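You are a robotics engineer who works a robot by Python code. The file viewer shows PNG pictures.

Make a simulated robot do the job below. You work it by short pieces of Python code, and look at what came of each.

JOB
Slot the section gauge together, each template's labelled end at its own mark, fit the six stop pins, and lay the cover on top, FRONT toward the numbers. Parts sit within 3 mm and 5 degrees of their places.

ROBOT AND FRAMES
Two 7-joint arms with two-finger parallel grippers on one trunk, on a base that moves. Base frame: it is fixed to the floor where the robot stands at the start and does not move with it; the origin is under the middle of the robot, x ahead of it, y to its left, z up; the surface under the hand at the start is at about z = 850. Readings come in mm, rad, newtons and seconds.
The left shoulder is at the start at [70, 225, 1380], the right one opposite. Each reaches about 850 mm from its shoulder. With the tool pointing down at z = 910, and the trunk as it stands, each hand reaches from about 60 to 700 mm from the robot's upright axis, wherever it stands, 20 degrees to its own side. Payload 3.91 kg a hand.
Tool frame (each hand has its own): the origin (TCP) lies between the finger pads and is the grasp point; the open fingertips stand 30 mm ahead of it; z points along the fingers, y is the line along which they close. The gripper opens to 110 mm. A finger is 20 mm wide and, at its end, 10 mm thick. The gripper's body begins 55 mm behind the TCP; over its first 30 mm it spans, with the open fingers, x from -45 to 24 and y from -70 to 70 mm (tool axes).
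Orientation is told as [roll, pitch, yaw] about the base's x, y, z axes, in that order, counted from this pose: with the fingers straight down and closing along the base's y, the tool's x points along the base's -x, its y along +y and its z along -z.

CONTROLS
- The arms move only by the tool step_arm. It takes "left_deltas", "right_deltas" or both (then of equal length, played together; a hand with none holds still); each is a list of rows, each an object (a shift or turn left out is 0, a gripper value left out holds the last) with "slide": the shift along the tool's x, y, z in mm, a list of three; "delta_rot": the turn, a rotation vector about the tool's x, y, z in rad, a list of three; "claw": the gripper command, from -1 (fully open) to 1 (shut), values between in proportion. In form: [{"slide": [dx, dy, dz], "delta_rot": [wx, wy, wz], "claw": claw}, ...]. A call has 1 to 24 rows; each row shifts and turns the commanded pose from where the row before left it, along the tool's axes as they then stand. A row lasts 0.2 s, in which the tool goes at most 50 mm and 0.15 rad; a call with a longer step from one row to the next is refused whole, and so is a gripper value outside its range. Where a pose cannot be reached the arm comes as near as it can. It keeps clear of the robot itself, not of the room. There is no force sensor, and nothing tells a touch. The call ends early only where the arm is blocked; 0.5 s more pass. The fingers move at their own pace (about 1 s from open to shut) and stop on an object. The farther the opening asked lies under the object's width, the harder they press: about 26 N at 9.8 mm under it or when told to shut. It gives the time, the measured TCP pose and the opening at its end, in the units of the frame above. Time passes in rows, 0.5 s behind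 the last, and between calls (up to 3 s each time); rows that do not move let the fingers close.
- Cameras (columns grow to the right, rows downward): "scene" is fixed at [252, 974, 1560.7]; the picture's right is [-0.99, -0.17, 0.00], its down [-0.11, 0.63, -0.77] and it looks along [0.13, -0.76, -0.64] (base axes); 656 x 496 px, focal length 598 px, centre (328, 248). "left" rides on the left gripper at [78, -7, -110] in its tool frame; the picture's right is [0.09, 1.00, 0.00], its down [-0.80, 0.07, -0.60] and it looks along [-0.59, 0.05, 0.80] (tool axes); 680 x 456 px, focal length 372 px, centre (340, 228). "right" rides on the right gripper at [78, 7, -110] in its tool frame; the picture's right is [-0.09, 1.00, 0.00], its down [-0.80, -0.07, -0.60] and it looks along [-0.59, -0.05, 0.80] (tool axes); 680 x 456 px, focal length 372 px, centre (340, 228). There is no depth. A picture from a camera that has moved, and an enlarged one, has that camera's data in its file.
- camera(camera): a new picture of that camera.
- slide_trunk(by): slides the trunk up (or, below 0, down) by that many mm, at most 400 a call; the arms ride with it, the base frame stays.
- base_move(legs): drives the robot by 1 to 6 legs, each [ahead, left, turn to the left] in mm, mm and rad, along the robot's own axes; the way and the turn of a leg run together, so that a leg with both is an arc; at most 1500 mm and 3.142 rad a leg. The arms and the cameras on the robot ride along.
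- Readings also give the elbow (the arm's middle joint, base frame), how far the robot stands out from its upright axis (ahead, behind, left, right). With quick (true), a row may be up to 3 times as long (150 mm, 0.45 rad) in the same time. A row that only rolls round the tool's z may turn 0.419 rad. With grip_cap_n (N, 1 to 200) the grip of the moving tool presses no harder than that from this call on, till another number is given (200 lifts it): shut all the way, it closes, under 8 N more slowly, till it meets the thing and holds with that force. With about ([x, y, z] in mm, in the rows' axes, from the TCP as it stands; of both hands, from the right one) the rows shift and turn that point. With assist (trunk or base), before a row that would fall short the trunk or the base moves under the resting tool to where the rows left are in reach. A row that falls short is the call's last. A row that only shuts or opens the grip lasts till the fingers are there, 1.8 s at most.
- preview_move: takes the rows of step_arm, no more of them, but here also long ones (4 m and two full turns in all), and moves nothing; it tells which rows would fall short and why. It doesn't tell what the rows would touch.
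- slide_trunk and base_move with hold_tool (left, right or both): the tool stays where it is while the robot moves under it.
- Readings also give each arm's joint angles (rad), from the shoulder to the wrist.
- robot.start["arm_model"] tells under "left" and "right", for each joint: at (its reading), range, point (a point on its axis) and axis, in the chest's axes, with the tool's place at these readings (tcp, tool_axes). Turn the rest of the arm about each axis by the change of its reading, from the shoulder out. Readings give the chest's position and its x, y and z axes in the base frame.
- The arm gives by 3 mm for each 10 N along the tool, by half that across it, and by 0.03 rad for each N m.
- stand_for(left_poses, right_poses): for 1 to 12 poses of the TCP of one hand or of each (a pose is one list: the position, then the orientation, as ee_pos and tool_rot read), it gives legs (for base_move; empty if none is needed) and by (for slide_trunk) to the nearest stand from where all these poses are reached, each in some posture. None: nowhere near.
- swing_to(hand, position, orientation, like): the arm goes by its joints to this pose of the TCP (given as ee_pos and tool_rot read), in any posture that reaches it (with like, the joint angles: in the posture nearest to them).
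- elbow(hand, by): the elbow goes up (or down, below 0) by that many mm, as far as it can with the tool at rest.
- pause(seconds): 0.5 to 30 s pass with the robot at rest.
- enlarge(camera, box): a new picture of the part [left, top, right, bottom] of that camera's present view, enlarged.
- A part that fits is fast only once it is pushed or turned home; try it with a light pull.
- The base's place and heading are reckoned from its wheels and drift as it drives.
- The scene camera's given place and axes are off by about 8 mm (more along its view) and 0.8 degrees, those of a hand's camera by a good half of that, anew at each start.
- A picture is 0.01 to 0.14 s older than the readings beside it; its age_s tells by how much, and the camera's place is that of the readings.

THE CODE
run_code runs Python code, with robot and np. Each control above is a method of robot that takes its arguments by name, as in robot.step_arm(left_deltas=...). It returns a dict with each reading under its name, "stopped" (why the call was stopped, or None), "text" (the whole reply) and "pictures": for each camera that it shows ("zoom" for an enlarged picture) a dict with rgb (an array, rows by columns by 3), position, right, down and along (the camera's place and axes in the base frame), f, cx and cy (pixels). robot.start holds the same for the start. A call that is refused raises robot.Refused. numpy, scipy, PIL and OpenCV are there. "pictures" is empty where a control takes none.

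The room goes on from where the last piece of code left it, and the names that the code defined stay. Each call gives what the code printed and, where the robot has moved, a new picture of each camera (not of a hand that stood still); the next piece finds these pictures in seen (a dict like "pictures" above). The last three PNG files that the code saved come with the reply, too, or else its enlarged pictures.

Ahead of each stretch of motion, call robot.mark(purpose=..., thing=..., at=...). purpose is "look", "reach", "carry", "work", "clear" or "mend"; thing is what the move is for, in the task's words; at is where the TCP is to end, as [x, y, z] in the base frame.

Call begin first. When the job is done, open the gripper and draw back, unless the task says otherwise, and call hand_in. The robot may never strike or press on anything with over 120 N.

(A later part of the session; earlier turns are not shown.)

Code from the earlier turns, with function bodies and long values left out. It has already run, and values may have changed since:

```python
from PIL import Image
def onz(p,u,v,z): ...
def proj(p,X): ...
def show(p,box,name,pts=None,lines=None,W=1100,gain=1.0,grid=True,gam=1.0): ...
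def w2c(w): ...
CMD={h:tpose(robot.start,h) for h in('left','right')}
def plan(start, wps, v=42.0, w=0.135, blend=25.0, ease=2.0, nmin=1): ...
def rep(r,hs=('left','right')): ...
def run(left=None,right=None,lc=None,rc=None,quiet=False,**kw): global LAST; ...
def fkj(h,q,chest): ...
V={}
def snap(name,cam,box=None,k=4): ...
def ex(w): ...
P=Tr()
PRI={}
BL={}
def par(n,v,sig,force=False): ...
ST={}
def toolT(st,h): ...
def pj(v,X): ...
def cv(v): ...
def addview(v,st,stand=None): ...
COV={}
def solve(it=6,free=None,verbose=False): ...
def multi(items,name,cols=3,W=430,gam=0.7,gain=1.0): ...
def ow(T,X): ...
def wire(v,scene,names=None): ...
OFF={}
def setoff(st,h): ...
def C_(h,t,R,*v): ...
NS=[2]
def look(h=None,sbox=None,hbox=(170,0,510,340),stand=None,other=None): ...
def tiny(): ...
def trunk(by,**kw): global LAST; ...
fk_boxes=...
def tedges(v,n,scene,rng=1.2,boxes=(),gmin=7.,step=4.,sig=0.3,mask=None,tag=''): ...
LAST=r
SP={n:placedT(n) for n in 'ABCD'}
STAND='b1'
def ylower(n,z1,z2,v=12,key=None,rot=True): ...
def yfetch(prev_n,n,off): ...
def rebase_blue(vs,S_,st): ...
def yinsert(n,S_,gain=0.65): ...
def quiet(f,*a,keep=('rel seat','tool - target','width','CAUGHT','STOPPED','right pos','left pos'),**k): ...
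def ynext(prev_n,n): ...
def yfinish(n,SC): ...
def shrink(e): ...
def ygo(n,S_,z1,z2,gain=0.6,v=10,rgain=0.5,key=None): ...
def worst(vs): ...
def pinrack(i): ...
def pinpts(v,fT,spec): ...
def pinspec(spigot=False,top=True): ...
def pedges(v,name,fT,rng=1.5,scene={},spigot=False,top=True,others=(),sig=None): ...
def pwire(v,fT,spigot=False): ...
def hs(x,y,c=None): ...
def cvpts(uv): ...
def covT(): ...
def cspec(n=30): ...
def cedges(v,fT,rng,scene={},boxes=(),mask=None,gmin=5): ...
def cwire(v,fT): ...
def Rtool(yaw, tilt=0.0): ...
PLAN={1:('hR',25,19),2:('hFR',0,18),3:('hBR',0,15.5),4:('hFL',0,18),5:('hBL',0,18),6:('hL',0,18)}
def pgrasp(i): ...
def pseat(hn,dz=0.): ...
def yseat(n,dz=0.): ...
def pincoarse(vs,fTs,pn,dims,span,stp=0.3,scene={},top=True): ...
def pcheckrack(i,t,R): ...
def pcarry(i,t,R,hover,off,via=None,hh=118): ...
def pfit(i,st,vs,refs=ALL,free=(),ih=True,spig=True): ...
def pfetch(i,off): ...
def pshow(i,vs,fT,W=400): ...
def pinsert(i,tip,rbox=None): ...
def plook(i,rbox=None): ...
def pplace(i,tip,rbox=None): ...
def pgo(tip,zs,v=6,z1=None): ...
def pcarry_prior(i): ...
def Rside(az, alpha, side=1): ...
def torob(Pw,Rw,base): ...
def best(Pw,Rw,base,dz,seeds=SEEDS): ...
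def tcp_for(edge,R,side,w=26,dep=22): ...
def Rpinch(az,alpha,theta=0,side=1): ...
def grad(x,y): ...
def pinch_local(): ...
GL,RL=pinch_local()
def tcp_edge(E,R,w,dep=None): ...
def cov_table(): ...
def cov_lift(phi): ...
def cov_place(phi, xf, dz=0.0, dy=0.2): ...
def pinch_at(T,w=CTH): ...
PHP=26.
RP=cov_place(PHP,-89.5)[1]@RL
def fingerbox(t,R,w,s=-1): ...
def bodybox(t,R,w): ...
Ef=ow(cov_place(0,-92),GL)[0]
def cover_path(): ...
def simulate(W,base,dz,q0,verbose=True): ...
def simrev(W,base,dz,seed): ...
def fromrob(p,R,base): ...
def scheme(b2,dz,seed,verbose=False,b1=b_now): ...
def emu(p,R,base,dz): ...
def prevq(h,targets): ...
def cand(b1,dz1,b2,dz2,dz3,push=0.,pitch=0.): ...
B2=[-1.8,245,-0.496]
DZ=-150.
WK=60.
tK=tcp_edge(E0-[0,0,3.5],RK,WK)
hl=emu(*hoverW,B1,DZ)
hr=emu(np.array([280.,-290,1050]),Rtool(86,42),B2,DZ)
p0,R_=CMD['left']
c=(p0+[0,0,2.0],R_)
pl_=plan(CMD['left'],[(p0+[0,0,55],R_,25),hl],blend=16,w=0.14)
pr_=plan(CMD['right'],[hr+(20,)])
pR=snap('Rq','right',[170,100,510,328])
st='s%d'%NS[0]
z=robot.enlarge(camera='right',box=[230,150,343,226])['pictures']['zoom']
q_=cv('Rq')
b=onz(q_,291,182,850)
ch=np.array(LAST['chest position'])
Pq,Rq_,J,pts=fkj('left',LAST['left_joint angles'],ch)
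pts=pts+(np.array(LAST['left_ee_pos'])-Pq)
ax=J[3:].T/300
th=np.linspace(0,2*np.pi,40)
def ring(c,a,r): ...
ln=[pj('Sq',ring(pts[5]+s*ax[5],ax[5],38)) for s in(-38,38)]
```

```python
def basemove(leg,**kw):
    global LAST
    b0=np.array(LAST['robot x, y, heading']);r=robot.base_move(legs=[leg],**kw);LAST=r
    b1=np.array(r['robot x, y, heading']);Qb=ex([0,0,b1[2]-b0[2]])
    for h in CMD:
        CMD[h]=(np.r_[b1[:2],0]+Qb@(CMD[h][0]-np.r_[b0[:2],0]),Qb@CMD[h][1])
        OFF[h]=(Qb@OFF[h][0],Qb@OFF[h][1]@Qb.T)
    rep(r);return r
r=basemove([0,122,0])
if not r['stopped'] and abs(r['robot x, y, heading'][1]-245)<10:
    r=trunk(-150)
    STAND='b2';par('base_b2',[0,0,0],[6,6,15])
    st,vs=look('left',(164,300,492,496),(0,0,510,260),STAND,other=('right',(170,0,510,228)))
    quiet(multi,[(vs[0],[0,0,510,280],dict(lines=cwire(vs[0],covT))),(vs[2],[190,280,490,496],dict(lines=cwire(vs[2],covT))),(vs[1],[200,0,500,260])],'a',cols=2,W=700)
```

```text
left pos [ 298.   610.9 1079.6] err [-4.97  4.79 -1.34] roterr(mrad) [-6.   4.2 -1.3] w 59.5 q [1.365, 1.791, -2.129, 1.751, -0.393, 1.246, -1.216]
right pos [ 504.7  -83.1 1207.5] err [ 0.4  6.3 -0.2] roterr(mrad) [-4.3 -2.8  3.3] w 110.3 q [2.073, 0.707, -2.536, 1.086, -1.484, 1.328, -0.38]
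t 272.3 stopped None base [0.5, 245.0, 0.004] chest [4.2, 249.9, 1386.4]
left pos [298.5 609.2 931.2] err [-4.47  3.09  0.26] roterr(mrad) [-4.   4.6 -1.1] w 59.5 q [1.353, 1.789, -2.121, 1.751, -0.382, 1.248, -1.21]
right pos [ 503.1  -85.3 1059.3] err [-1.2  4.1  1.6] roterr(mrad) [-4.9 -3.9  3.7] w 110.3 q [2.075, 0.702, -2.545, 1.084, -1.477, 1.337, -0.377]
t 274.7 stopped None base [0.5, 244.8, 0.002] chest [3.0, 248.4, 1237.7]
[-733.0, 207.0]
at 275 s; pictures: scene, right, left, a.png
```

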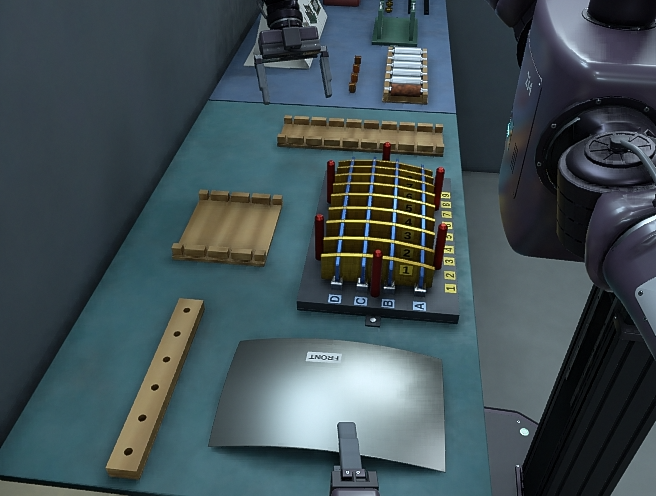

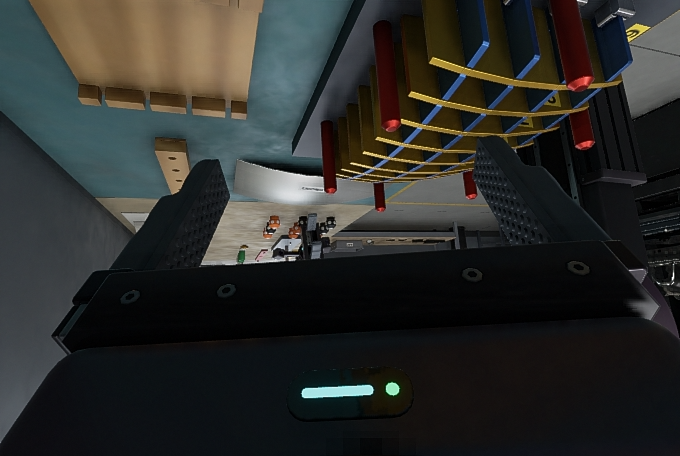

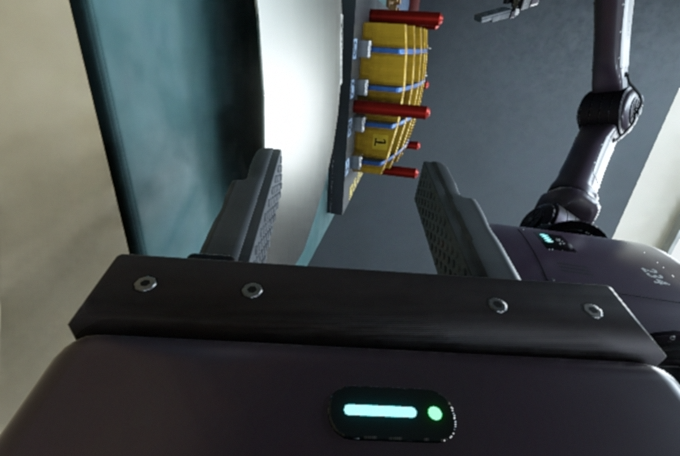

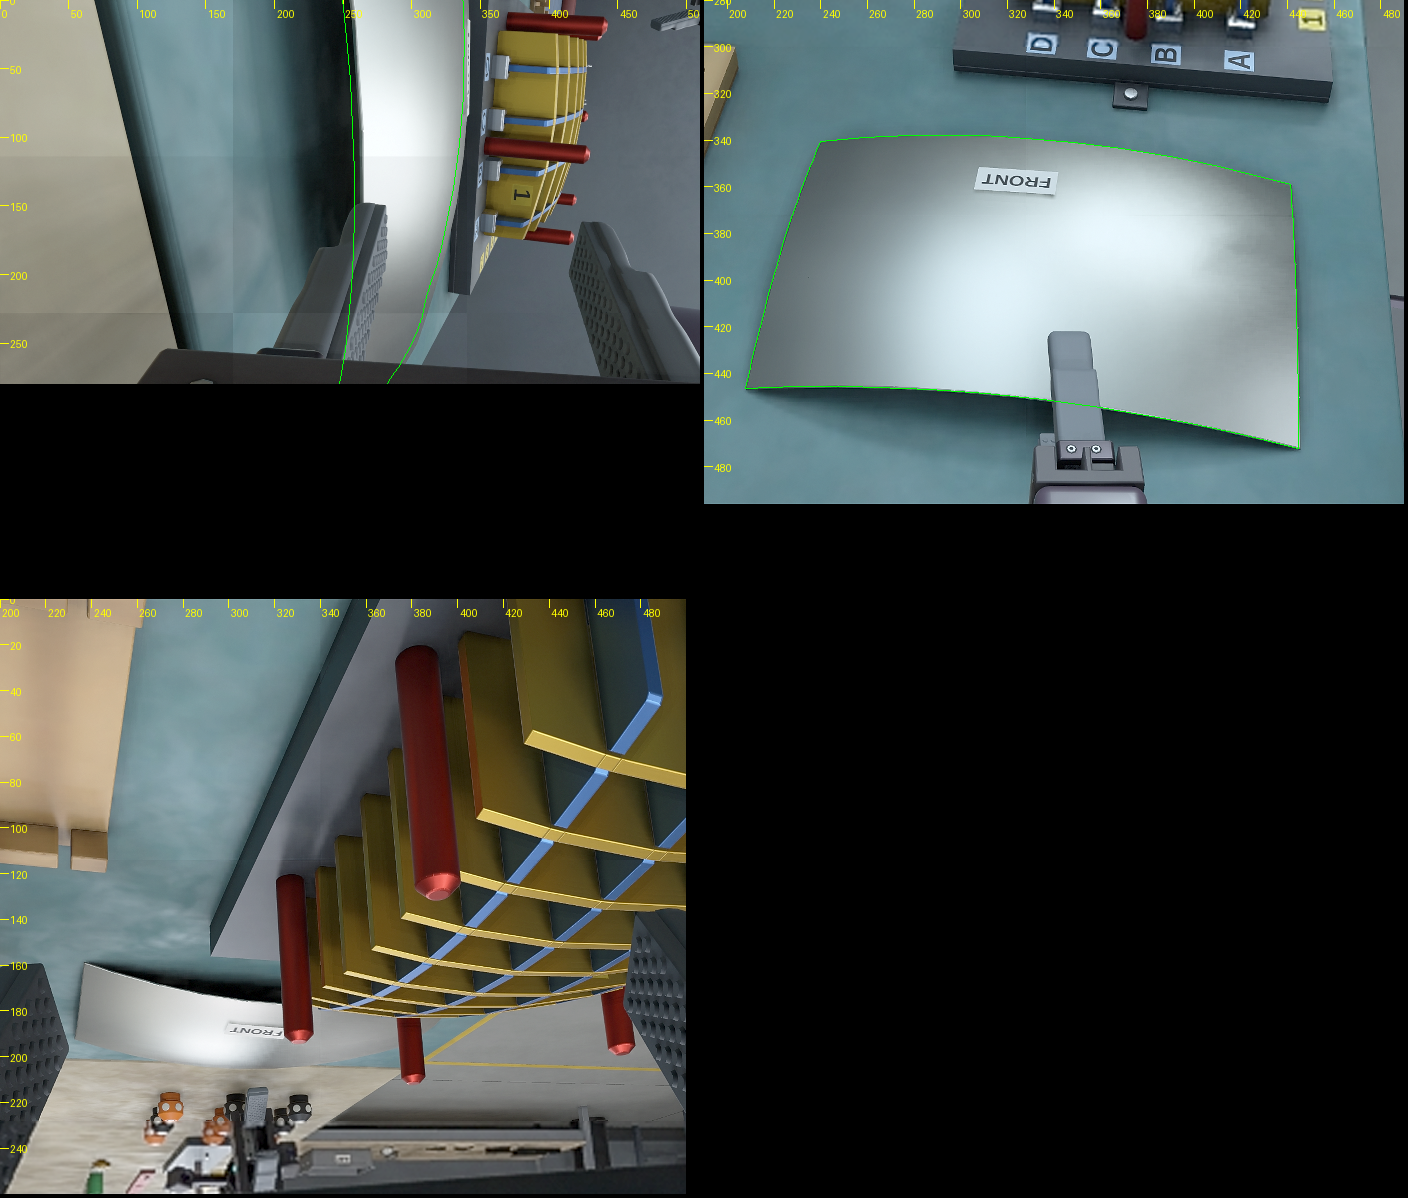

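```python
print(fk_boxes if not callable(fk_boxes) else 'f')
show(V['S74'],(0,0,656,496),'a',gam=0.8)
show(V['L74'],(0,0,680,456),'b',gam=0.8,lines=cwire('L74',covT))
show(V['R74'],(0,0,680,456),'c',gam=0.8)
print([k for k in BL if '74' in k])
```

```text
[(<function <lambda> at 0x7f988fd3b740>, [np.float64(-81.17424411996808), -162, 0], [np.float64(-63.17424411996808), -143, 14.5]), (<function <lambda> at 0x7f988fd3b1a0>, [np.float64(-81.17424411996808), 143, 0], [np.float64(-63.17424411996808), 162, 14.5]), (<function <lambda> at 0x7f988fd3b9c0>, [np.float64(-31.08383742281922), -162, 0], [np.float64(-13.083837422819219), -143, 14.5]), (<function <lambda> at 0x7f988fdefd80>, [np.float64(-31.08383742281922), 143, 0], [np.float64(-13.083837422819219), 162, 14.5]), (<function <lambda> at 0x7f988fdefe20>, [np.float64(13.113919612737092), -162, 0], [np.float64(31.113919612737092), -143, 14.5]), (<function <lambda> at 0x7f988fdf8900>, [np.float64(13.113919612737092), 143, 0], [np.float64(31.113919612737092), 162, 14.5]), (<function <lambda> at 0x7f988fdf8720>, [np.float64(55.23385509357573), -162, 0], [np.float64(73.23385509357573), -143, 14.5]), (<function <lambda> at 0x7f988fdf8860>, [np.float64(55.23385509357573), 143, 0], [np.float64(73.23385509357573), 162, 14.5])]
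a box (0, 0, 656, 496) scale 1.6768
b box (0, 0, 680, 456) scale 1.6176
c box (0, 0, 680, 456) scale 1.6176
['cam_s74left', 'cam_s74right']
at 275 s; pictures: a.png, b.png, c.png
```

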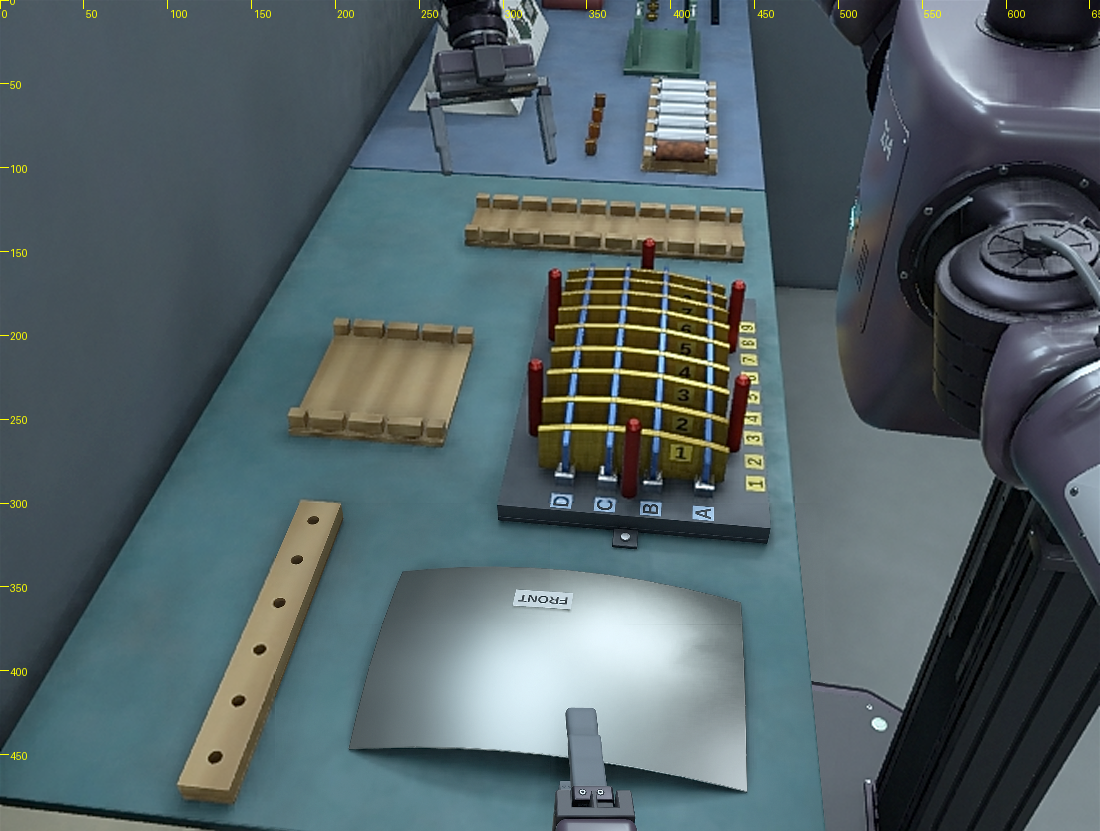

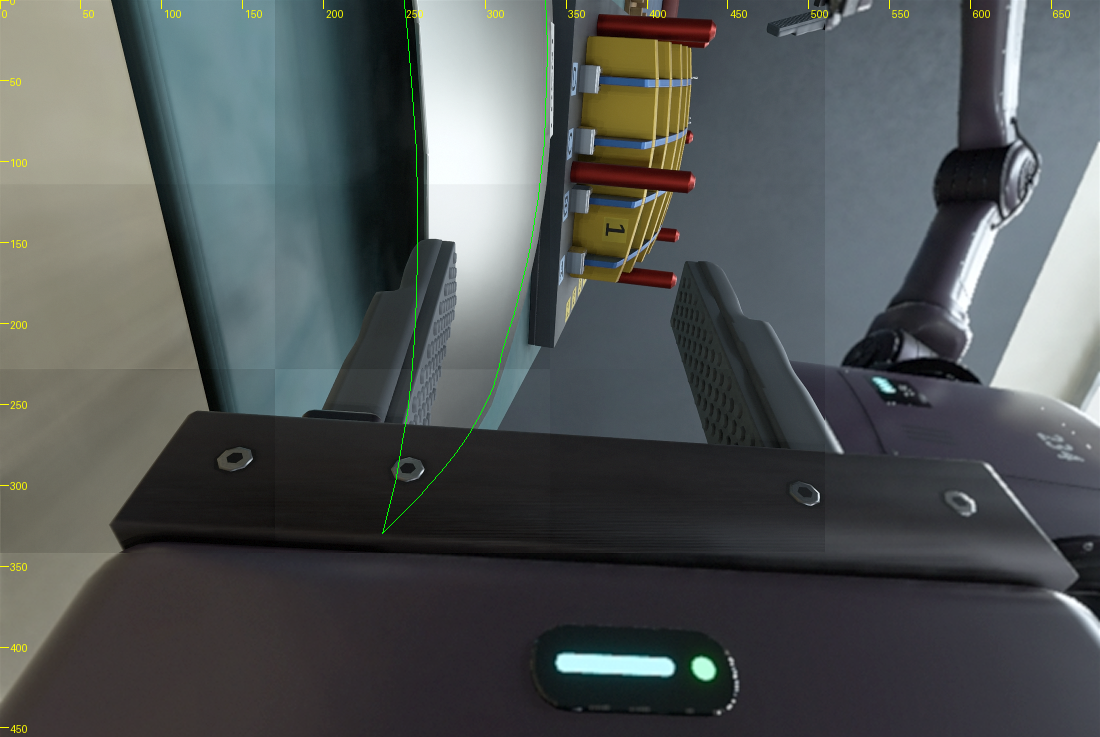

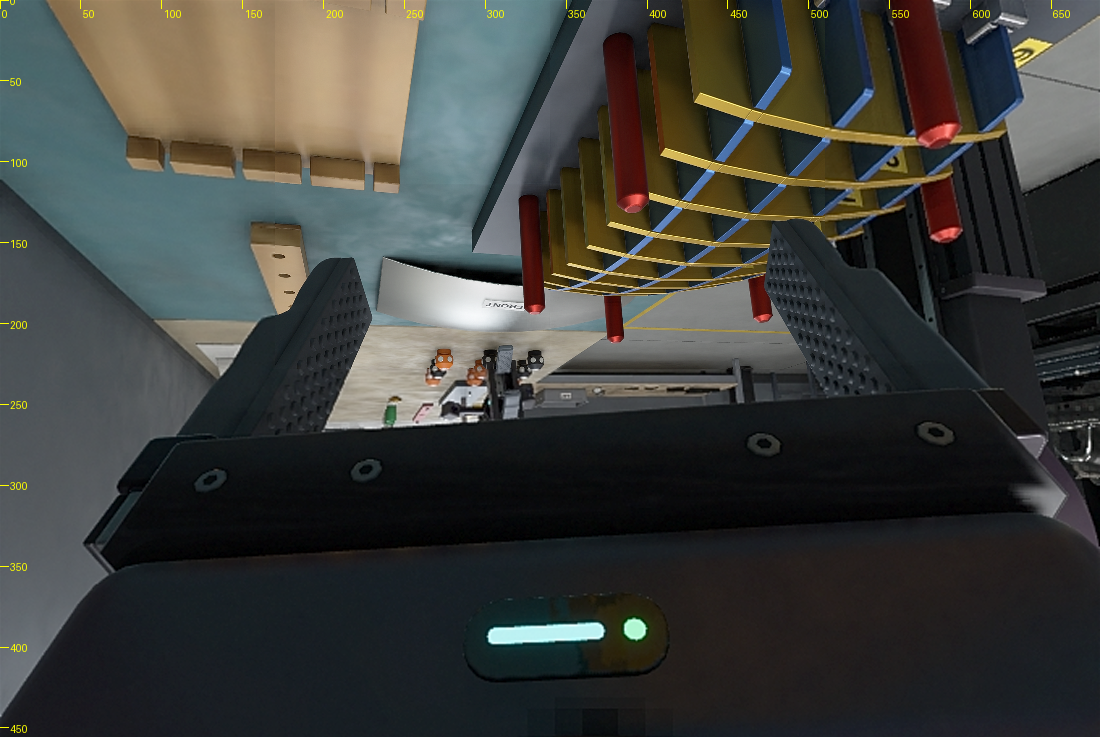

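```python
print(list(SP), [n for n in PLAN] if 'PLAN' in globals() else None)
HN=['hR','hFR','hBR','hFL','hBL','hL']
def pinpx(v): return np.concatenate([pwire(v,lambda hn=hn:pseat(hn)) for hn in HN])
multi([('L74',(320,0,460,200),dict(pts=pinpx('L74'))),('R74',(300,0,640,230),dict(pts=pinpx('R74')))],'a',cols=2,W=700)
```

```text
['A', 'B', 'C', 'D', '1', '9', '2', '8', '3', '7', '4', '6', '5'] [1, 2, 3, 4, 5, 6]
_t box (320, 0, 460, 200) scale 3.5
_t box (300, 0, 640, 230) scale 2.0588
cell 703 704
at 275 s; pictures: a.png
```

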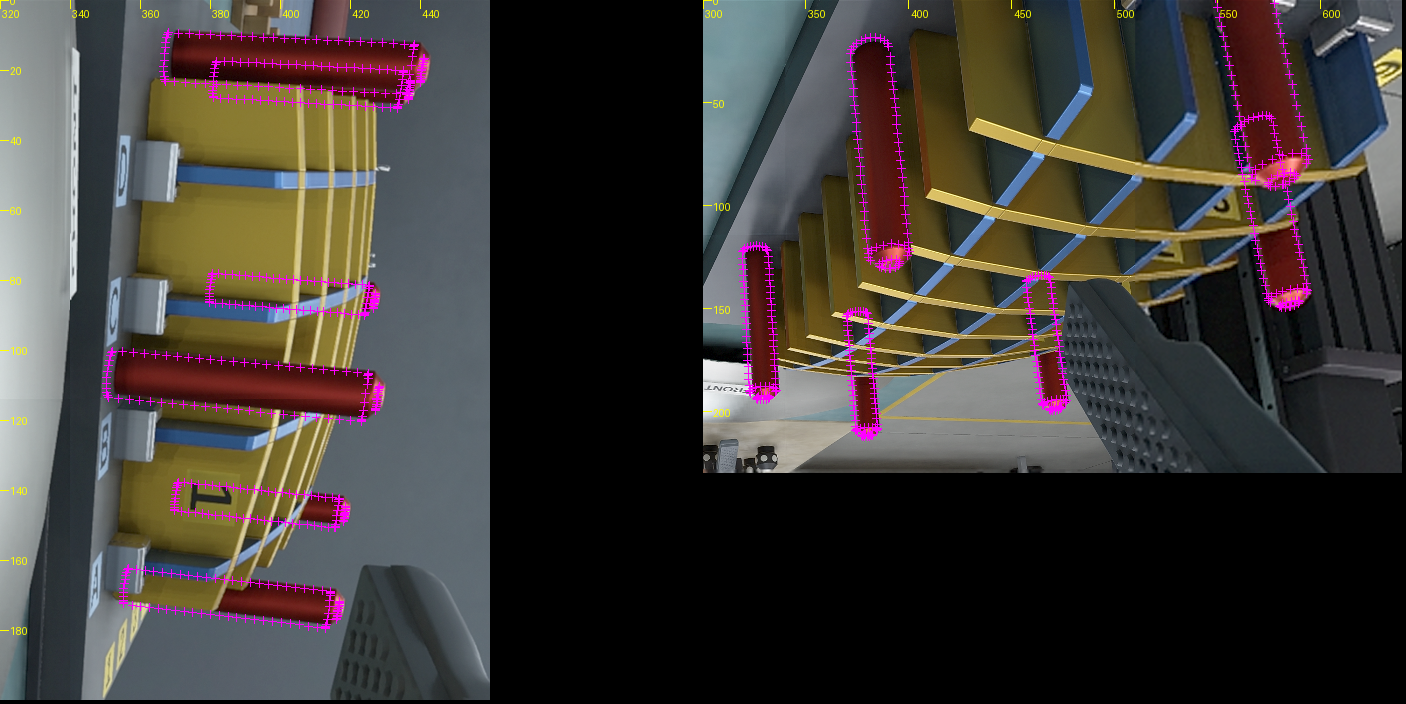

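```python
PINT={hn:(lambda hn=hn:pseat(hn)) for hn in HN}
def pinfit(v,rng,boxes=()):
    for hn in HN: pedges(v,'s'+hn,PINT[hn],rng,scene=SP,others=[PINT[o] for o in HN if o!=hn])
pin_boxes=[(PINT[o],[-8,-8,0],[8,8,P['psh'][1]]) for o in HN]
def fingerboxes(st,h):
    w=ST[st][h+'_width'];f=lambda:toolT(st,h)
    return [(f,[-11.5,w/2-1,-60],[11.5,w/2+17,31]),(f,[-11.5,-w/2-17,-60],[11.5,-w/2+1,31]),(f,[-46,-62,-135],[25,62,-54])]
free=['base_b2','d_s74*']
for rng in(3.,1.5,1.0):
    for v,h in(('L74','left'),('R74','right')):
        pinfit(v,rng)
        if rng<2:
            for n in SP: tedges(v,n,SP,rng,fk_boxes+pin_boxes+fingerboxes('s74',h),sig=0.5)
    solve(4,free=free)
print(P['base_b2'],P['d_s74left'],P['d_s74right'],COV['d_s74left'])
for k in BL:
    if k.endswith('74'): r=BL[k][0]();print(k,len(r),'%.2f'%np.median(np.abs(r)),end='; ')
print([k for k in BL if 'cov' in k]);print(PRI['cov'],COV.get('cov'),P['cvs'],PRI['cvs'])
print(ow(covT(),cvpts([(-1,-1),(-1,1),(1,1),(1,-1)])))
show(V['L74'],(200,0,460,260),'a',gam=0.8,lines=cwire('L74',covT)+wire('L74',SP))
```

```text
[ 0.06  0.5  -2.69] [-1.53  2.07 -2.42 -1.5  -0.96 -1.61] [ 0.86 -1.23 -1.69  4.6   0.65 -1.44] [0.71 0.68 0.16 0.36 0.44 0.8 ]
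eA@L74 79 0.36; eB@L74 49 0.21; eC@L74 70 0.24; eD@L74 58 0.29; e1@L74 119 0.35; e2@L74 66 0.55; e3@L74 67 1.18; e4@L74 58 1.55; e6@L74 24 0.65; e5@L74 37 1.03; eA@R74 95 0.45; eB@R74 91 0.58; eC@R74 160 0.49; eD@R74 162 0.68; e1@R74 52 1.22; e9@R74 79 0.80; e2@R74 64 0.65; e8@R74 127 1.14; e3@R74 81 0.87; e7@R74 64 1.13; e4@R74 82 0.51; e6@R74 61 0.74; e5@R74 69 0.61; pshR@L74 27 0.24; pshFR@L74 35 0.24; pshBR@L74 11 0.29; pshFL@L74 34 0.38; pshBL@L74 79 0.28; pshL@L74 80 0.34; pshR@R74 47 1.00; pshFR@R74 43 0.87; pshBR@R74 82 0.68; pshFL@R74 32 0.42; pshBL@R74 79 0.37; pshL@R74 44 0.30; ['ecov@S0', 'ecov@Lw', 'ecov@L0', 'ecov@R23', 'ecov@R24']
(array([ 335.,  470.,  805.,    0.,    0., 1625.]), array([ 30.,  30.,  30., 100., 100., 100.])) [0.05 0.13 0.39 0.91 1.3  0.48] [ 81.74   5.17 -13.29  -6.93 -22.33   0.19] (array([ 81.74,   5.17, -13.56,  -6.93, -22.84,  -0.06]), array([0.01, 0.01, 3.  , 0.01, 3.  , 0.3 ]))
[[497.53 383.42 849.17]
 [188.03 366.19 849.06]
 [178.26 549.99 848.87]
 [487.74 567.18 848.28]]
a box (200, 0, 460, 260) scale 3.5962
at 275 s; pictures: a.png
```

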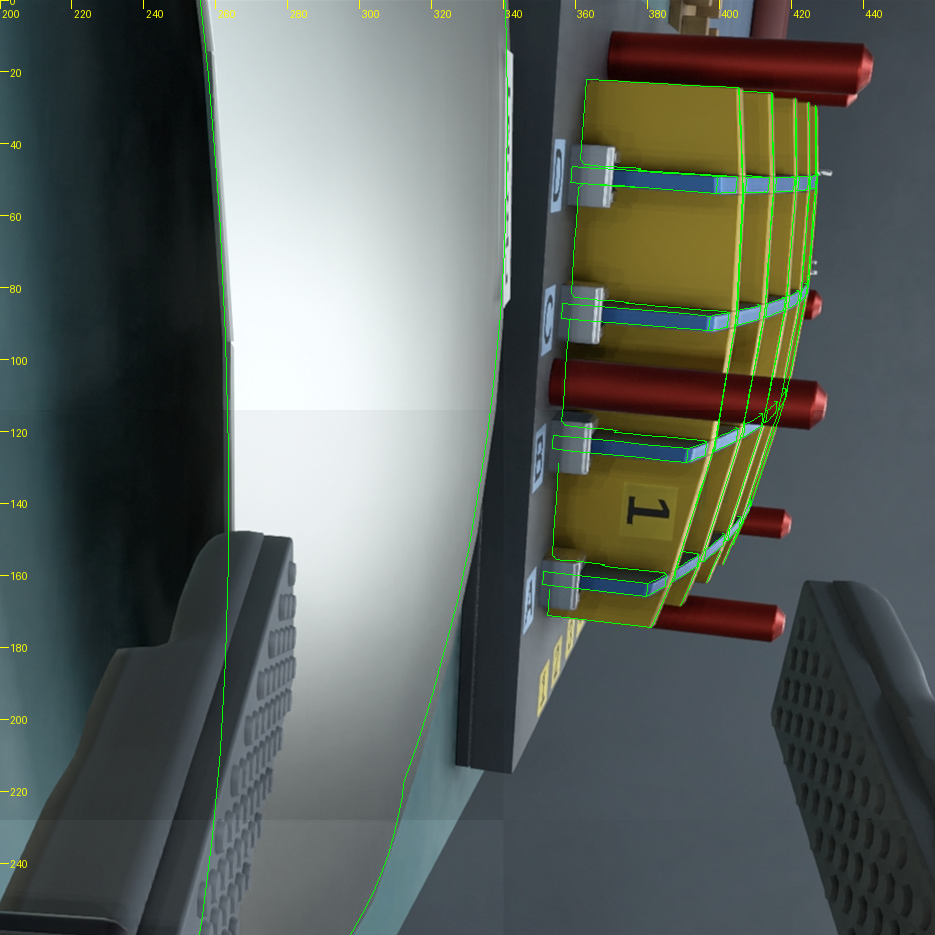

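```python
for rng in(2.5,1.5):
    cedges('L74',covT,rng,boxes=fingerboxes('s74','left'),mask=lambda S_,uv:(S_[:,0]>0.999))
    cedges('S74',covT,rng*0.5,boxes=fingerboxes('s74','left'))
    solve(4,free=['cov','d_s74*','base_b2'])
print(P['cov'],P['d_s74left']);print(ow(covT(),cvpts([(-1,-1),(-1,1),(1,1),(1,-1)])))
for k in BL:
    if 'cov' in k: r=BL[k][0]();print(k,len(r),'%.2f'%np.median(np.abs(r)),end='; ')
print();setoff('s74','left');print(toolT('s74','left')[0])
print('E covT',ow(covT(),GL),'E table',ow(cov_table(),GL))
E0=ow(covT(),GL)[0]+[0,0,0.3]
for ph,wk in((26,60),(26,74),(28,60),(28,68),(30,60)):
    R=cov_lift(ph)[1]@RL;t=tcp_edge(E0-[0,0,3.0],R,wk)
    fb=fingerbox(t,R,wk);bb=bodybox(t,R,wk);wr=t-R[:,2]*190
    print(ph,wk,'pitch %.1f'%np.degrees(np.arcsin(-R[2,2])),'tcp',t,'finger low %.1f'%fb[:,2].min(),'body low %.1f'%bb[:,2].min(),'wrist',wr,'low %.0f'%(wr[2]-46))
```

```text
[ 335.85  464.1   802.32   46.65   54.   1625.25] [-1.54  2.16 -2.63 -1.97 -1.02 -1.59]
[[497.55 383.48 849.25]
 [188.04 366.21 849.05]
 [178.25 550.01 848.96]
 [487.72 567.24 848.45]]
ecov@S0 150 0.31; ecov@Lw 115 0.42; ecov@L0 39 0.20; ecov@R23 12 0.13; ecov@R24 9 0.60; ecov@L74 9 1.05; ecov@S74 144 0.36; 
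off left [-4.56  5.86 -2.37] [-6.   3.6 -5.4]
[298.4  611.97 928.57]
E covT [[314.   558.92 871.79]] E table [[314.   558.92 873.06]]
26 60 pitch 12.8 tcp [311.21 560.5  900.24] finger low 852.6 body low 854.5 wrist [269.33 741.02 942.19] low 896
26 74 pitch 12.8 tcp [311.03 558.88 907.05] finger low 852.6 body low 861.3 wrist [269.14 739.4  948.99] low 903
28 60 pitch 14.7 tcp [311.27 559.42 900.28] finger low 852.3 body low 856.6 wrist [269.47 738.36 948.57] low 903
28 68 pitch 14.7 tcp [311.17 558.35 904.14] finger low 852.3 body low 860.5 wrist [269.37 737.3  952.43] low 906
30 60 pitch 16.7 tcp [311.34 558.33 900.29] finger low 851.6 body low 858.7 wrist [269.63 735.48 954.86] low 909
at 275 s; pictures: none, as the robot has not moved
```

```python
PHK=28.;WK=76.
cov_table=lambda:(covT()[0]+[0,0,0.4],covT()[1])
RK=cov_lift(PHK)[1]@RL;E0=ow(cov_table(),GL)[0]
tK=tcp_edge(E0-[0,0,2.8],RK,WK);tPre=tK-RK[:,2]*29-[0,0,4]
print(tK,tPre,fingerbox(tK,RK,WK)[:,2].min(),bodybox(tK,RK,WK)[:,2].min())
b_now=np.array(LAST['robot x, y, heading']);DZ0=0.;B2=[b_now[0],b_now[1],b_now[2]-0.5]
pk=pinch_at(cov_lift(PHK));up=pk[0]+[0,0,140]
r=prevq('left',[C_('left',*x) for x in[(tPre,RK),(tK,RK),pk,(up,RK)]]);print(r['text'][:900])
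pl=pinch_at(cov_place(PHP,-89.5));top=pl[0]+[0,0,80];print(pl[0],np.abs(pl[1]-RP).max())
fin=tcp_edge(Ef-[0,0,4],RP,22)
W=[(tPre,RK),(tK,RK),pk,(up,RK)]+[emu(p,R,B2,0) for p,R in[(top,RP),pl,(fin,RP),(fin-RP[:,2]*30,RP),(fin-RP[:,2]*40+[0,0,80],RP)]]
for w in W: print(w[0],w[1][:,2])
r=prevq('left',W);print(r['text'][:1500])
```

```text
[311.08 557.29 908.29] [304.7  584.6  911.66] 852.5882976937975 864.6193114453021
every row is in reach
[ 386.49  128.   1027.05] 0.0
[304.7  584.6  911.66] [ 0.22 -0.94 -0.25]
[311.08 557.29 908.29] [ 0.22 -0.94 -0.25]
[313.76 534.97 959.34] [ 0.22 -0.94 -0.25]
[ 313.76  534.97 1099.34] [ 0.22 -0.94 -0.25]
[ 395.23  327.35 1107.05] [-0.72 -0.64 -0.27]
[ 395.23  327.35 1027.05] [-0.72 -0.64 -0.27]
[411.74 338.63 952.95] [-0.72 -0.64 -0.27]
[433.48 357.7  960.92] [-0.72 -0.64 -0.27]
[ 440.73  364.05 1043.57] [-0.72 -0.64 -0.27]
every row is in reach
at 275 s; pictures: scene
```

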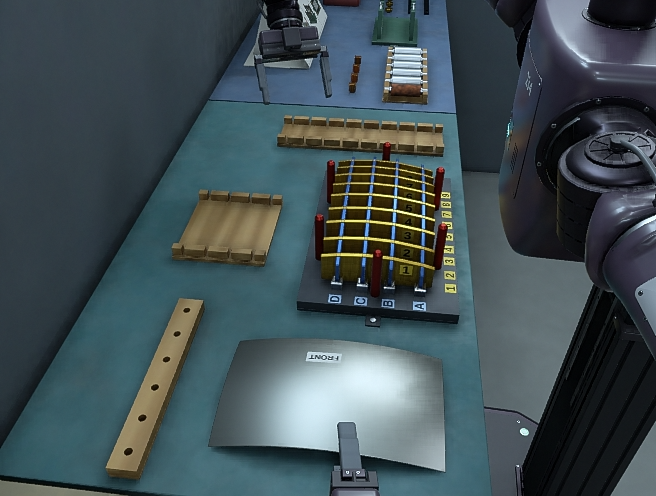

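```python
robot.mark(purpose='reach',thing='cover',at=[float(x) for x in tK])
r=run(left=plan(CMD['left'],[C_('left',tPre,RK)],v=14),lc=w2c(WK))
st,vs=look('left',sbox=(180,130,480,496),hbox=(130,0,470,300),stand='b2')
show(V[vs[0]],(130,0,470,300),'a',gam=0.7,lines=cwire(vs[0],covT),pts=pinpx(vs[0]))
```

```text
left pos [303.6 580.6 912.2] err [-5.66  1.86 -1.84] roterr(mrad) [-9.5  0.8 -5.1] w 75.7 q [1.372, 1.754, -2.19, 1.803, -0.278, 1.133, -1.162]
t 276.2 stopped None base [0.5, 244.8, 0.002] chest [3.3, 248.2, 1237.7]
a box (130, 0, 470, 300) scale 3.1167
at 276 s; pictures: scene, left, a.png
```

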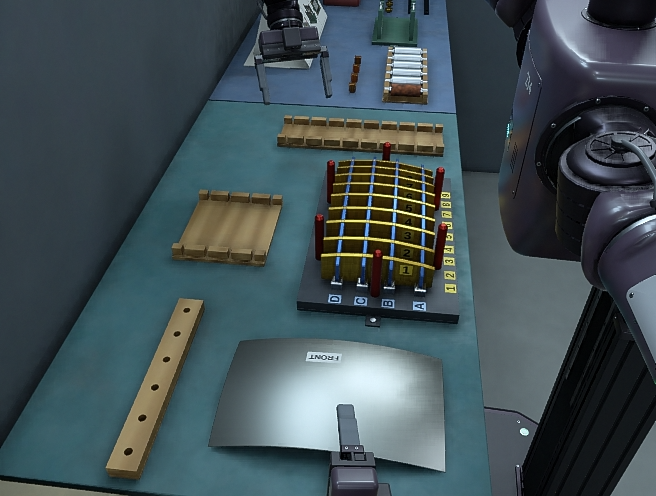

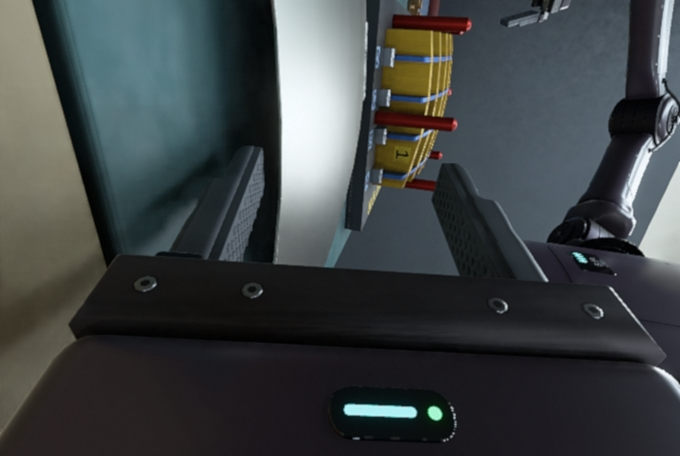

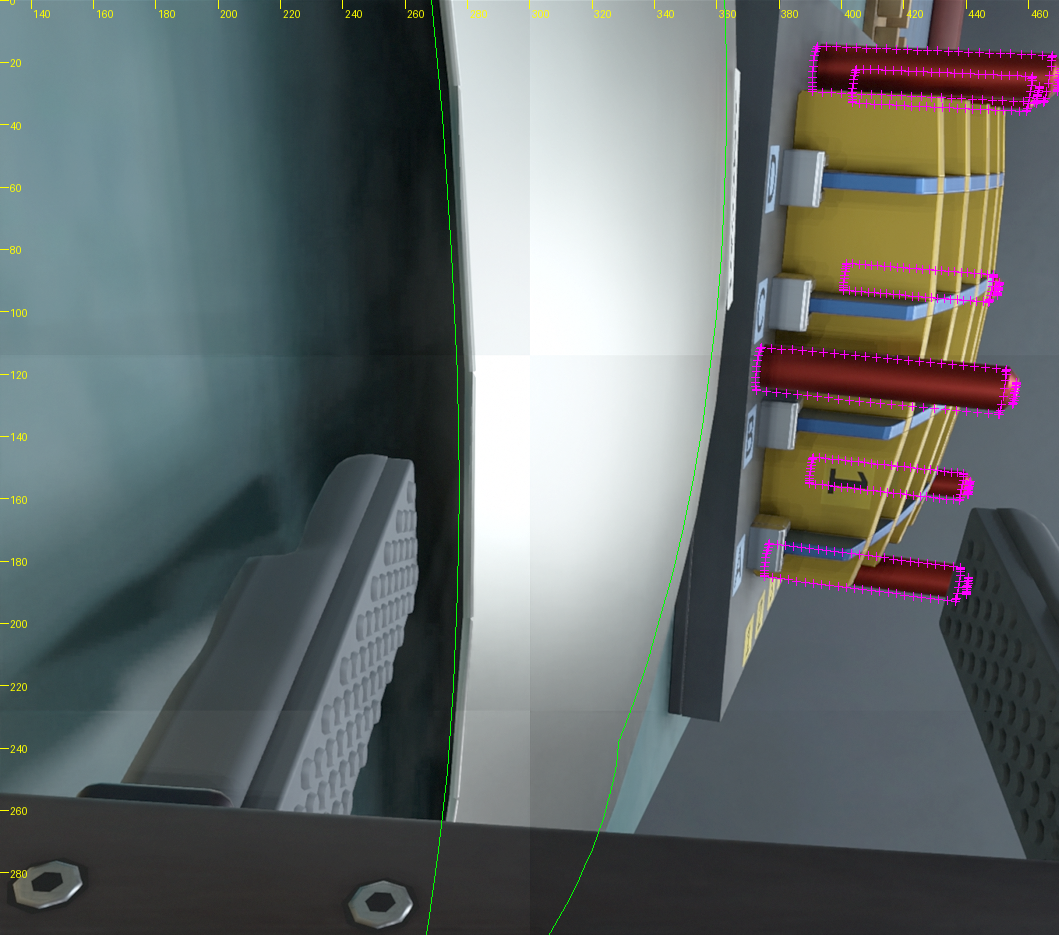

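```python
def locfit(st,views,rngs=(3.,1.5,1.0),extra=[],tmpl=True,boxes=[]):
    for rng in rngs:
        for v in views:
            h=V[v]['cam'];pinfit(v,rng)
            if rng<2 and tmpl:
                for n in SP: tedges(v,n,SP,rng,fk_boxes+pin_boxes+fingerboxes(st,h)+list(boxes),sig=0.5)
        solve(4,free=['d_'+st+'*']+extra)
locfit(st,[vs[0]])
print(P['d_'+st+'left'],COV['d_'+st+'left'],toolT(st,'left')[0]-tPre)
v=vs[0]
# the edge as seen: where does it lie in the tool frame
t,R=toolT(st,'left');Eu=ow(covT(),cvpts([(1,u) for u in np.linspace(-0.2,0.5,8)]));uv=pj(v,Eu);print(uv)
show(V[v],(220,60,320,260),'a',gam=0.7,lines=cwire(v,covT)+[pj(v,fingerbox(t,R,75.7)[[0,1,2,3,4,5,0]+[6,7,8,9,10,11,6]])])
fb=fingerbox(t,R,75.7);print('finger low',fb[:,2].min(),'edge in tool',(E0-t)@R)
```

```text
[-0.4   2.33 -1.44  1.17  0.92  0.34] [0.19 0.22 0.15 0.37 0.47 0.51] [-0.13 -1.08 -0.9 ]
[[277.11  35.16]
 [279.85  78.47]
 [281.31 117.92]
 [281.67 153.93]
 [281.04 186.83]
 [279.56 216.94]
 [277.33 244.54]
 [274.43 269.85]]
a box (220, 60, 320, 260) scale 4.675
finger low 855.2367582898057 edge in tool [  0.97 -30.97  34.96]
at 276 s; pictures: a.png
```

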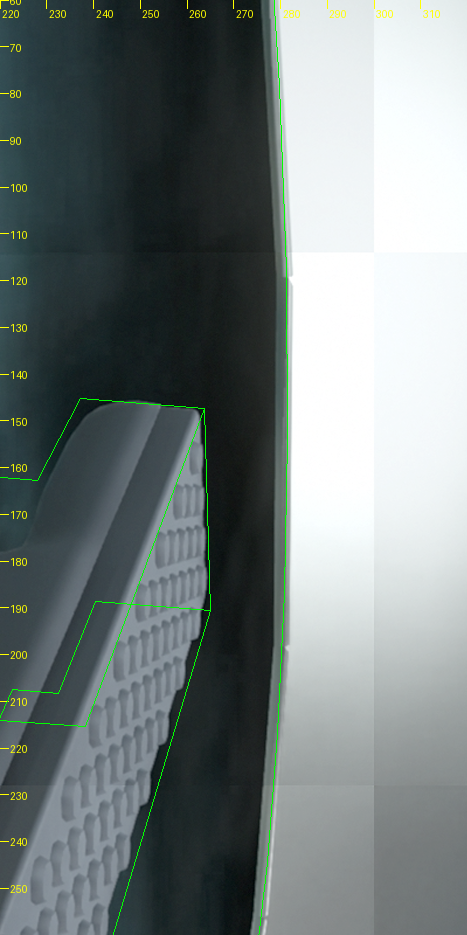

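```python
setoff(st,'left');tK=tcp_edge(E0-[0,0,3.6],RK,WK)
r=run(left=plan(CMD['left'],[C_('left',tK,RK)],v=10))
st,vs=look('left',sbox=(180,130,480,496),hbox=(130,0,500,300),stand='b2');locfit(st,[vs[0]])
t,R=toolT(st,'left');print(t-tK,'edge in tool',(E0-t)@R,'finger low',fingerbox(t,R,75.7)[:,2].min())
multi([(vs[0],(150,0,490,300),dict(lines=cwire(vs[0],covT))),(vs[1],(190,320,470,496),dict(lines=cwire(vs[1],covT)))],'a',cols=2,W=700)
```

```text
off left [-4.69  4.78 -3.28] [-8.3  1.7 -7.4]
left pos [310.1 556.2 909. ] err [-5.67  3.69 -1.77] roterr(mrad) [-3.3  1.8 -0.3] w 75.7 q [1.384, 1.733, -2.224, 1.861, -0.202, 1.049, -1.103]
t 277.4 stopped None base [0.5, 244.8, 0.002] chest [3.2, 248.0, 1237.7]
[0.2  0.3  0.62] edge in tool [ -0.04 -34.99   8.67] finger low 852.464004575471
_t box (150, 0, 490, 300) scale 1.9833
_t box (190, 320, 470, 496) scale 2.5
cell 704 599
at 277 s; pictures: scene, left, a.png
```

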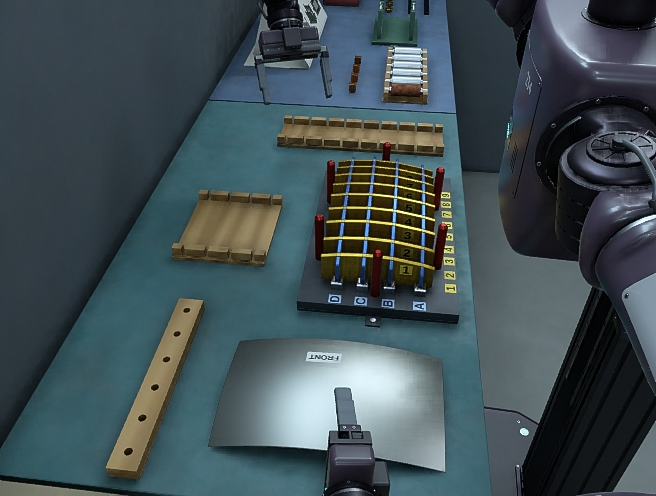

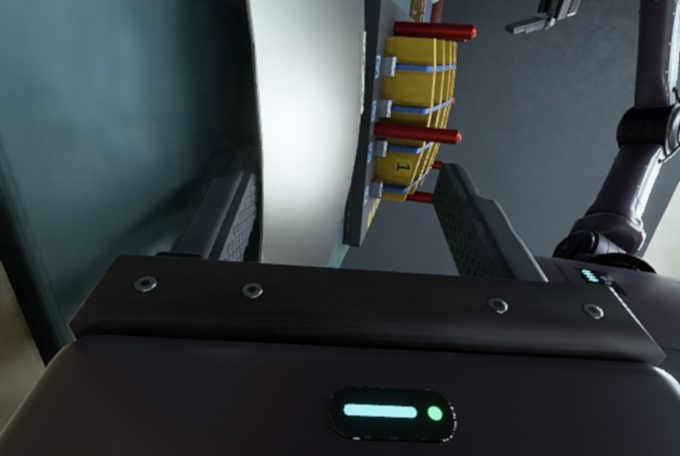

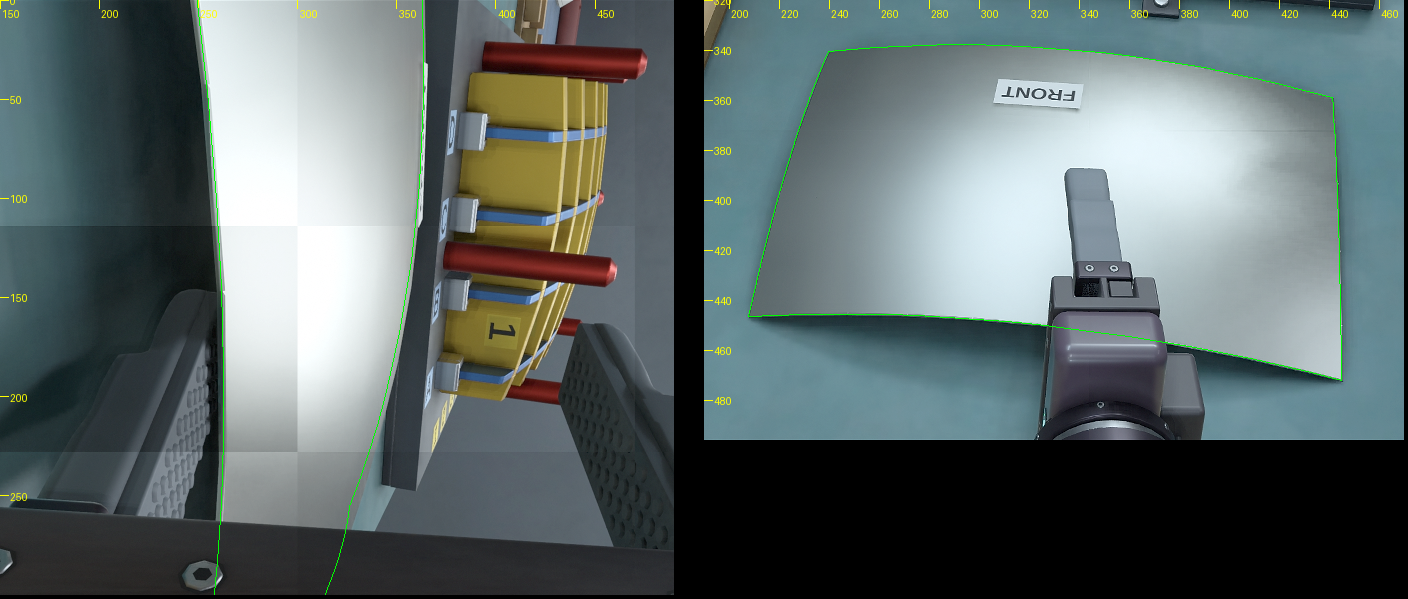

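```python
setoff(st,'left')
for ph in(7,8,9,10,14,18,22,26): print(ph,tcp_edge(ow(cov_lift(ph),GL)[0],RK,14)-tK)
pk=pinch_at(cov_lift(PHK));print(pk[0]-tK)
robot.mark(purpose='reach',thing='cover',at=[float(x) for x in pk[0]])
wp=[C_('left',tcp_edge(ow(cov_lift(ph),GL)[0],RK,14),RK) for ph in(13,17,21)]+[C_('left',pk[0],RK)]
ps=plan(CMD['left'],wp,v=13,blend=8)
ps=[CMD['left']]+ps+[ps[-1]]
r=run(left=ps,lc=[w2c(14)]*(len(ps)-1)+[1.0])
st,vs=look('left',sbox=(150,130,480,496),hbox=(130,0,500,300),stand='b2')
TL=cov_lift(PHK)
multi([(vs[0],(150,0,490,300),dict(lines=cwire(vs[0],lambda:TL))),(vs[1],(150,280,480,496),dict(lines=cwire(vs[1],lambda:TL)))],'a',cols=2,W=700)
```

```text
off left [-4.49  5.08 -2.66] [-3.4  1.9 -1.4]
7 [ 0.99  4.11 -3.85]
8 [ 1.03  3.29 -0.69]
9 [1.08 2.42 2.45]
10 [1.13 1.5  5.57]
14 [ 1.36 -2.73 17.9 ]
18 [ 1.63 -7.81 29.91]
22 [  1.95 -13.71  41.52]
26 [  2.32 -20.41  52.7 ]
[  2.68 -22.32  51.85]
left pos [313.4 533.  960.9] err [-4.85  3.11 -1.1 ] roterr(mrad) [ 6.2  9.  -2.8] w 1.6 q [1.379, 1.854, -2.039, 2.03, -0.374, 0.99, -1.07]
t 281.8 stopped None base [0.5, 244.8, 0.002] chest [4.4, 247.7, 1237.5]
_t box (150, 0, 490, 300) scale 1.9833
_t box (150, 280, 480, 496) scale 2.1212
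cell 704 599
at 282 s; pictures: scene, left, a.png
```

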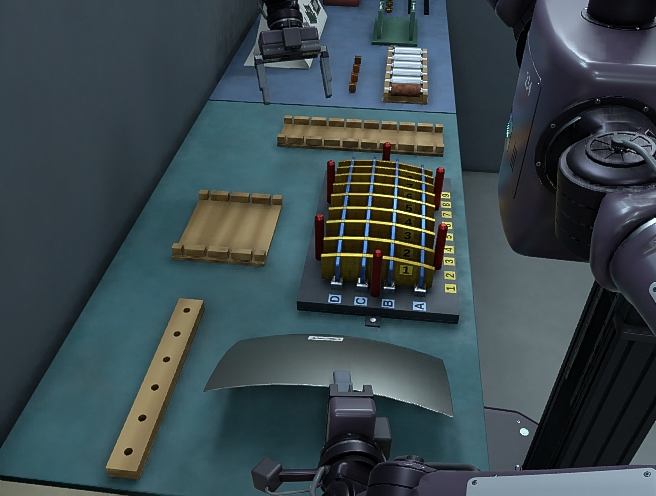

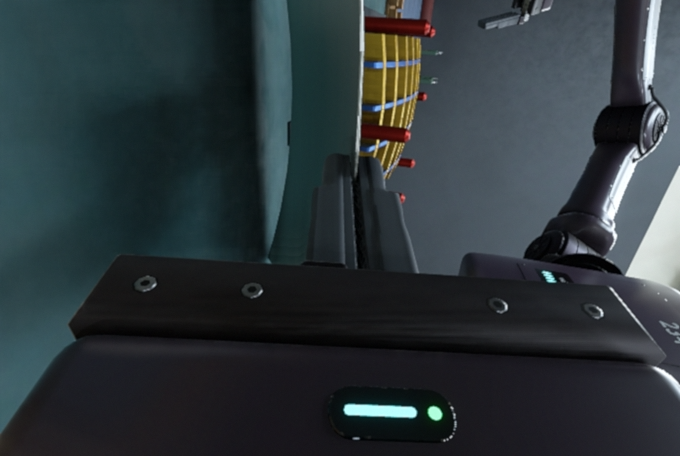

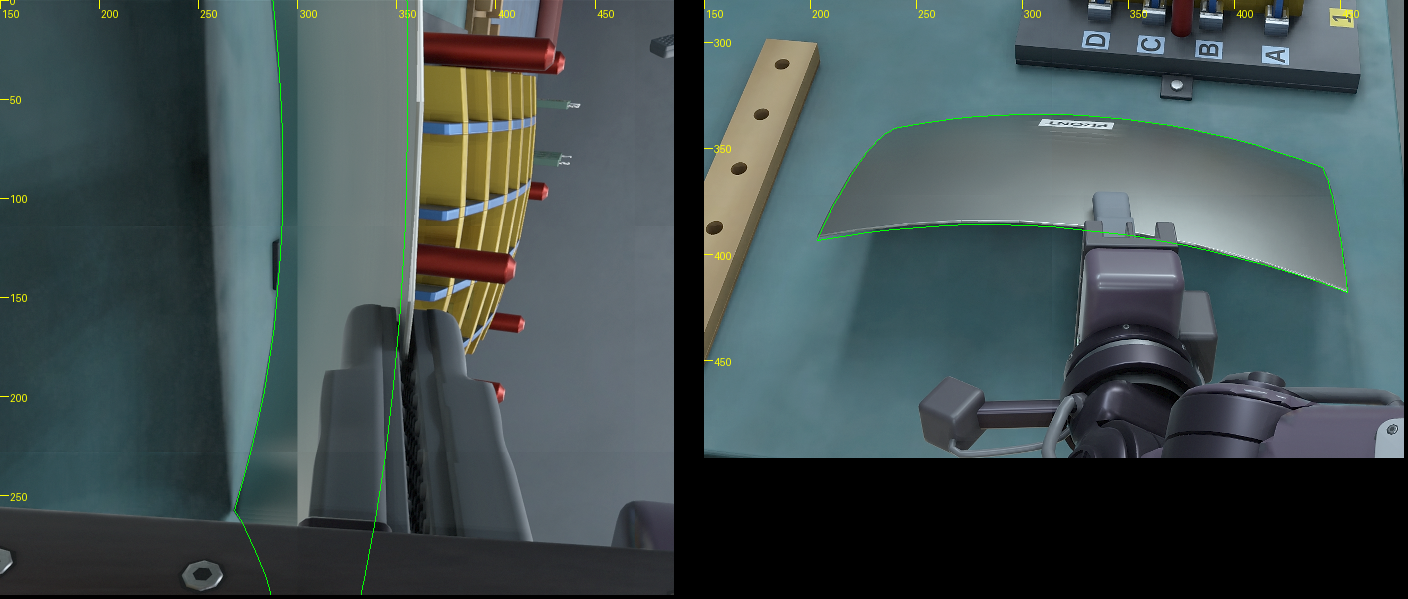

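```python
def cih(name):
    d=P[name];Rc=ex(d[3:]*1e-3)@RL.T;E=np.array([0,0.5,9.])+d[:3];return E-Rc@GL,Rc
def covH(st,name):
    t,R=toolT(st,'left');a,b=cih(name);return t+R@a,R@b
par('ci0',np.zeros(6),[3,1.5,3,40,30,30])
fT=lambda st=st:covH(st,'ci0')
cb=[(lambda st=st:toolT(st,'left'),[-60,-80,-330],[110,80,-50])]
for rng in(6,3,1.5):
    cedges(vs[1],fT,rng*0.5,boxes=fingerboxes(st,'left')+cb)
    cedges(vs[0],fT,rng*1.3,boxes=fingerboxes(st,'left'),mask=lambda S_,uv:np.abs(S_[:,0])>0.999)
    for hn in('hBL','hL','hBR','hR'): pedges(vs[0],'s'+hn,PINT[hn],min(rng,3),scene=SP)
    solve(4,free=['ci0','d_'+st+'*'])
print(P['ci0'],COV['ci0'],P['d_'+st+'left'])
for k in BL:
    if k.endswith(st[1:]): r=BL[k][0]();print(k,len(r),'%.2f'%np.median(np.abs(r)),end='; ')
print();print(ow(fT(),cvpts([(-1,-1),(-1,1),(1,1),(1,-1)])))
multi([(vs[0],(220,0,460,280),dict(lines=cwire(vs[0],fT))),(vs[1],(190,310,470,440),dict(lines=cwire(vs[1],fT)))],'a',cols=2,W=700)
```

```text
[ 0.72 -0.4   0.27  5.37 -3.81  7.3 ] [0.28 0.08 0.48 0.65 1.21 0.78] [-0.81 -0.29  0.35  0.18  0.73  2.12]
ecov@S77 117 0.43; ecov@L77 39 0.53; pshBL@L77 52 0.59; pshL@L77 51 0.82; pshBR@L77 61 0.71; pshR@L77 32 0.35; 
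[[496.96 382.05 849.06]
 [187.34 366.99 849.56]
 [180.12 527.91 938.62]
 [489.69 543.28 937.49]]
_t box (220, 0, 460, 280) scale 2.5
_t box (190, 310, 470, 440) scale 2.5
cell 704 704
at 282 s; pictures: a.png
```

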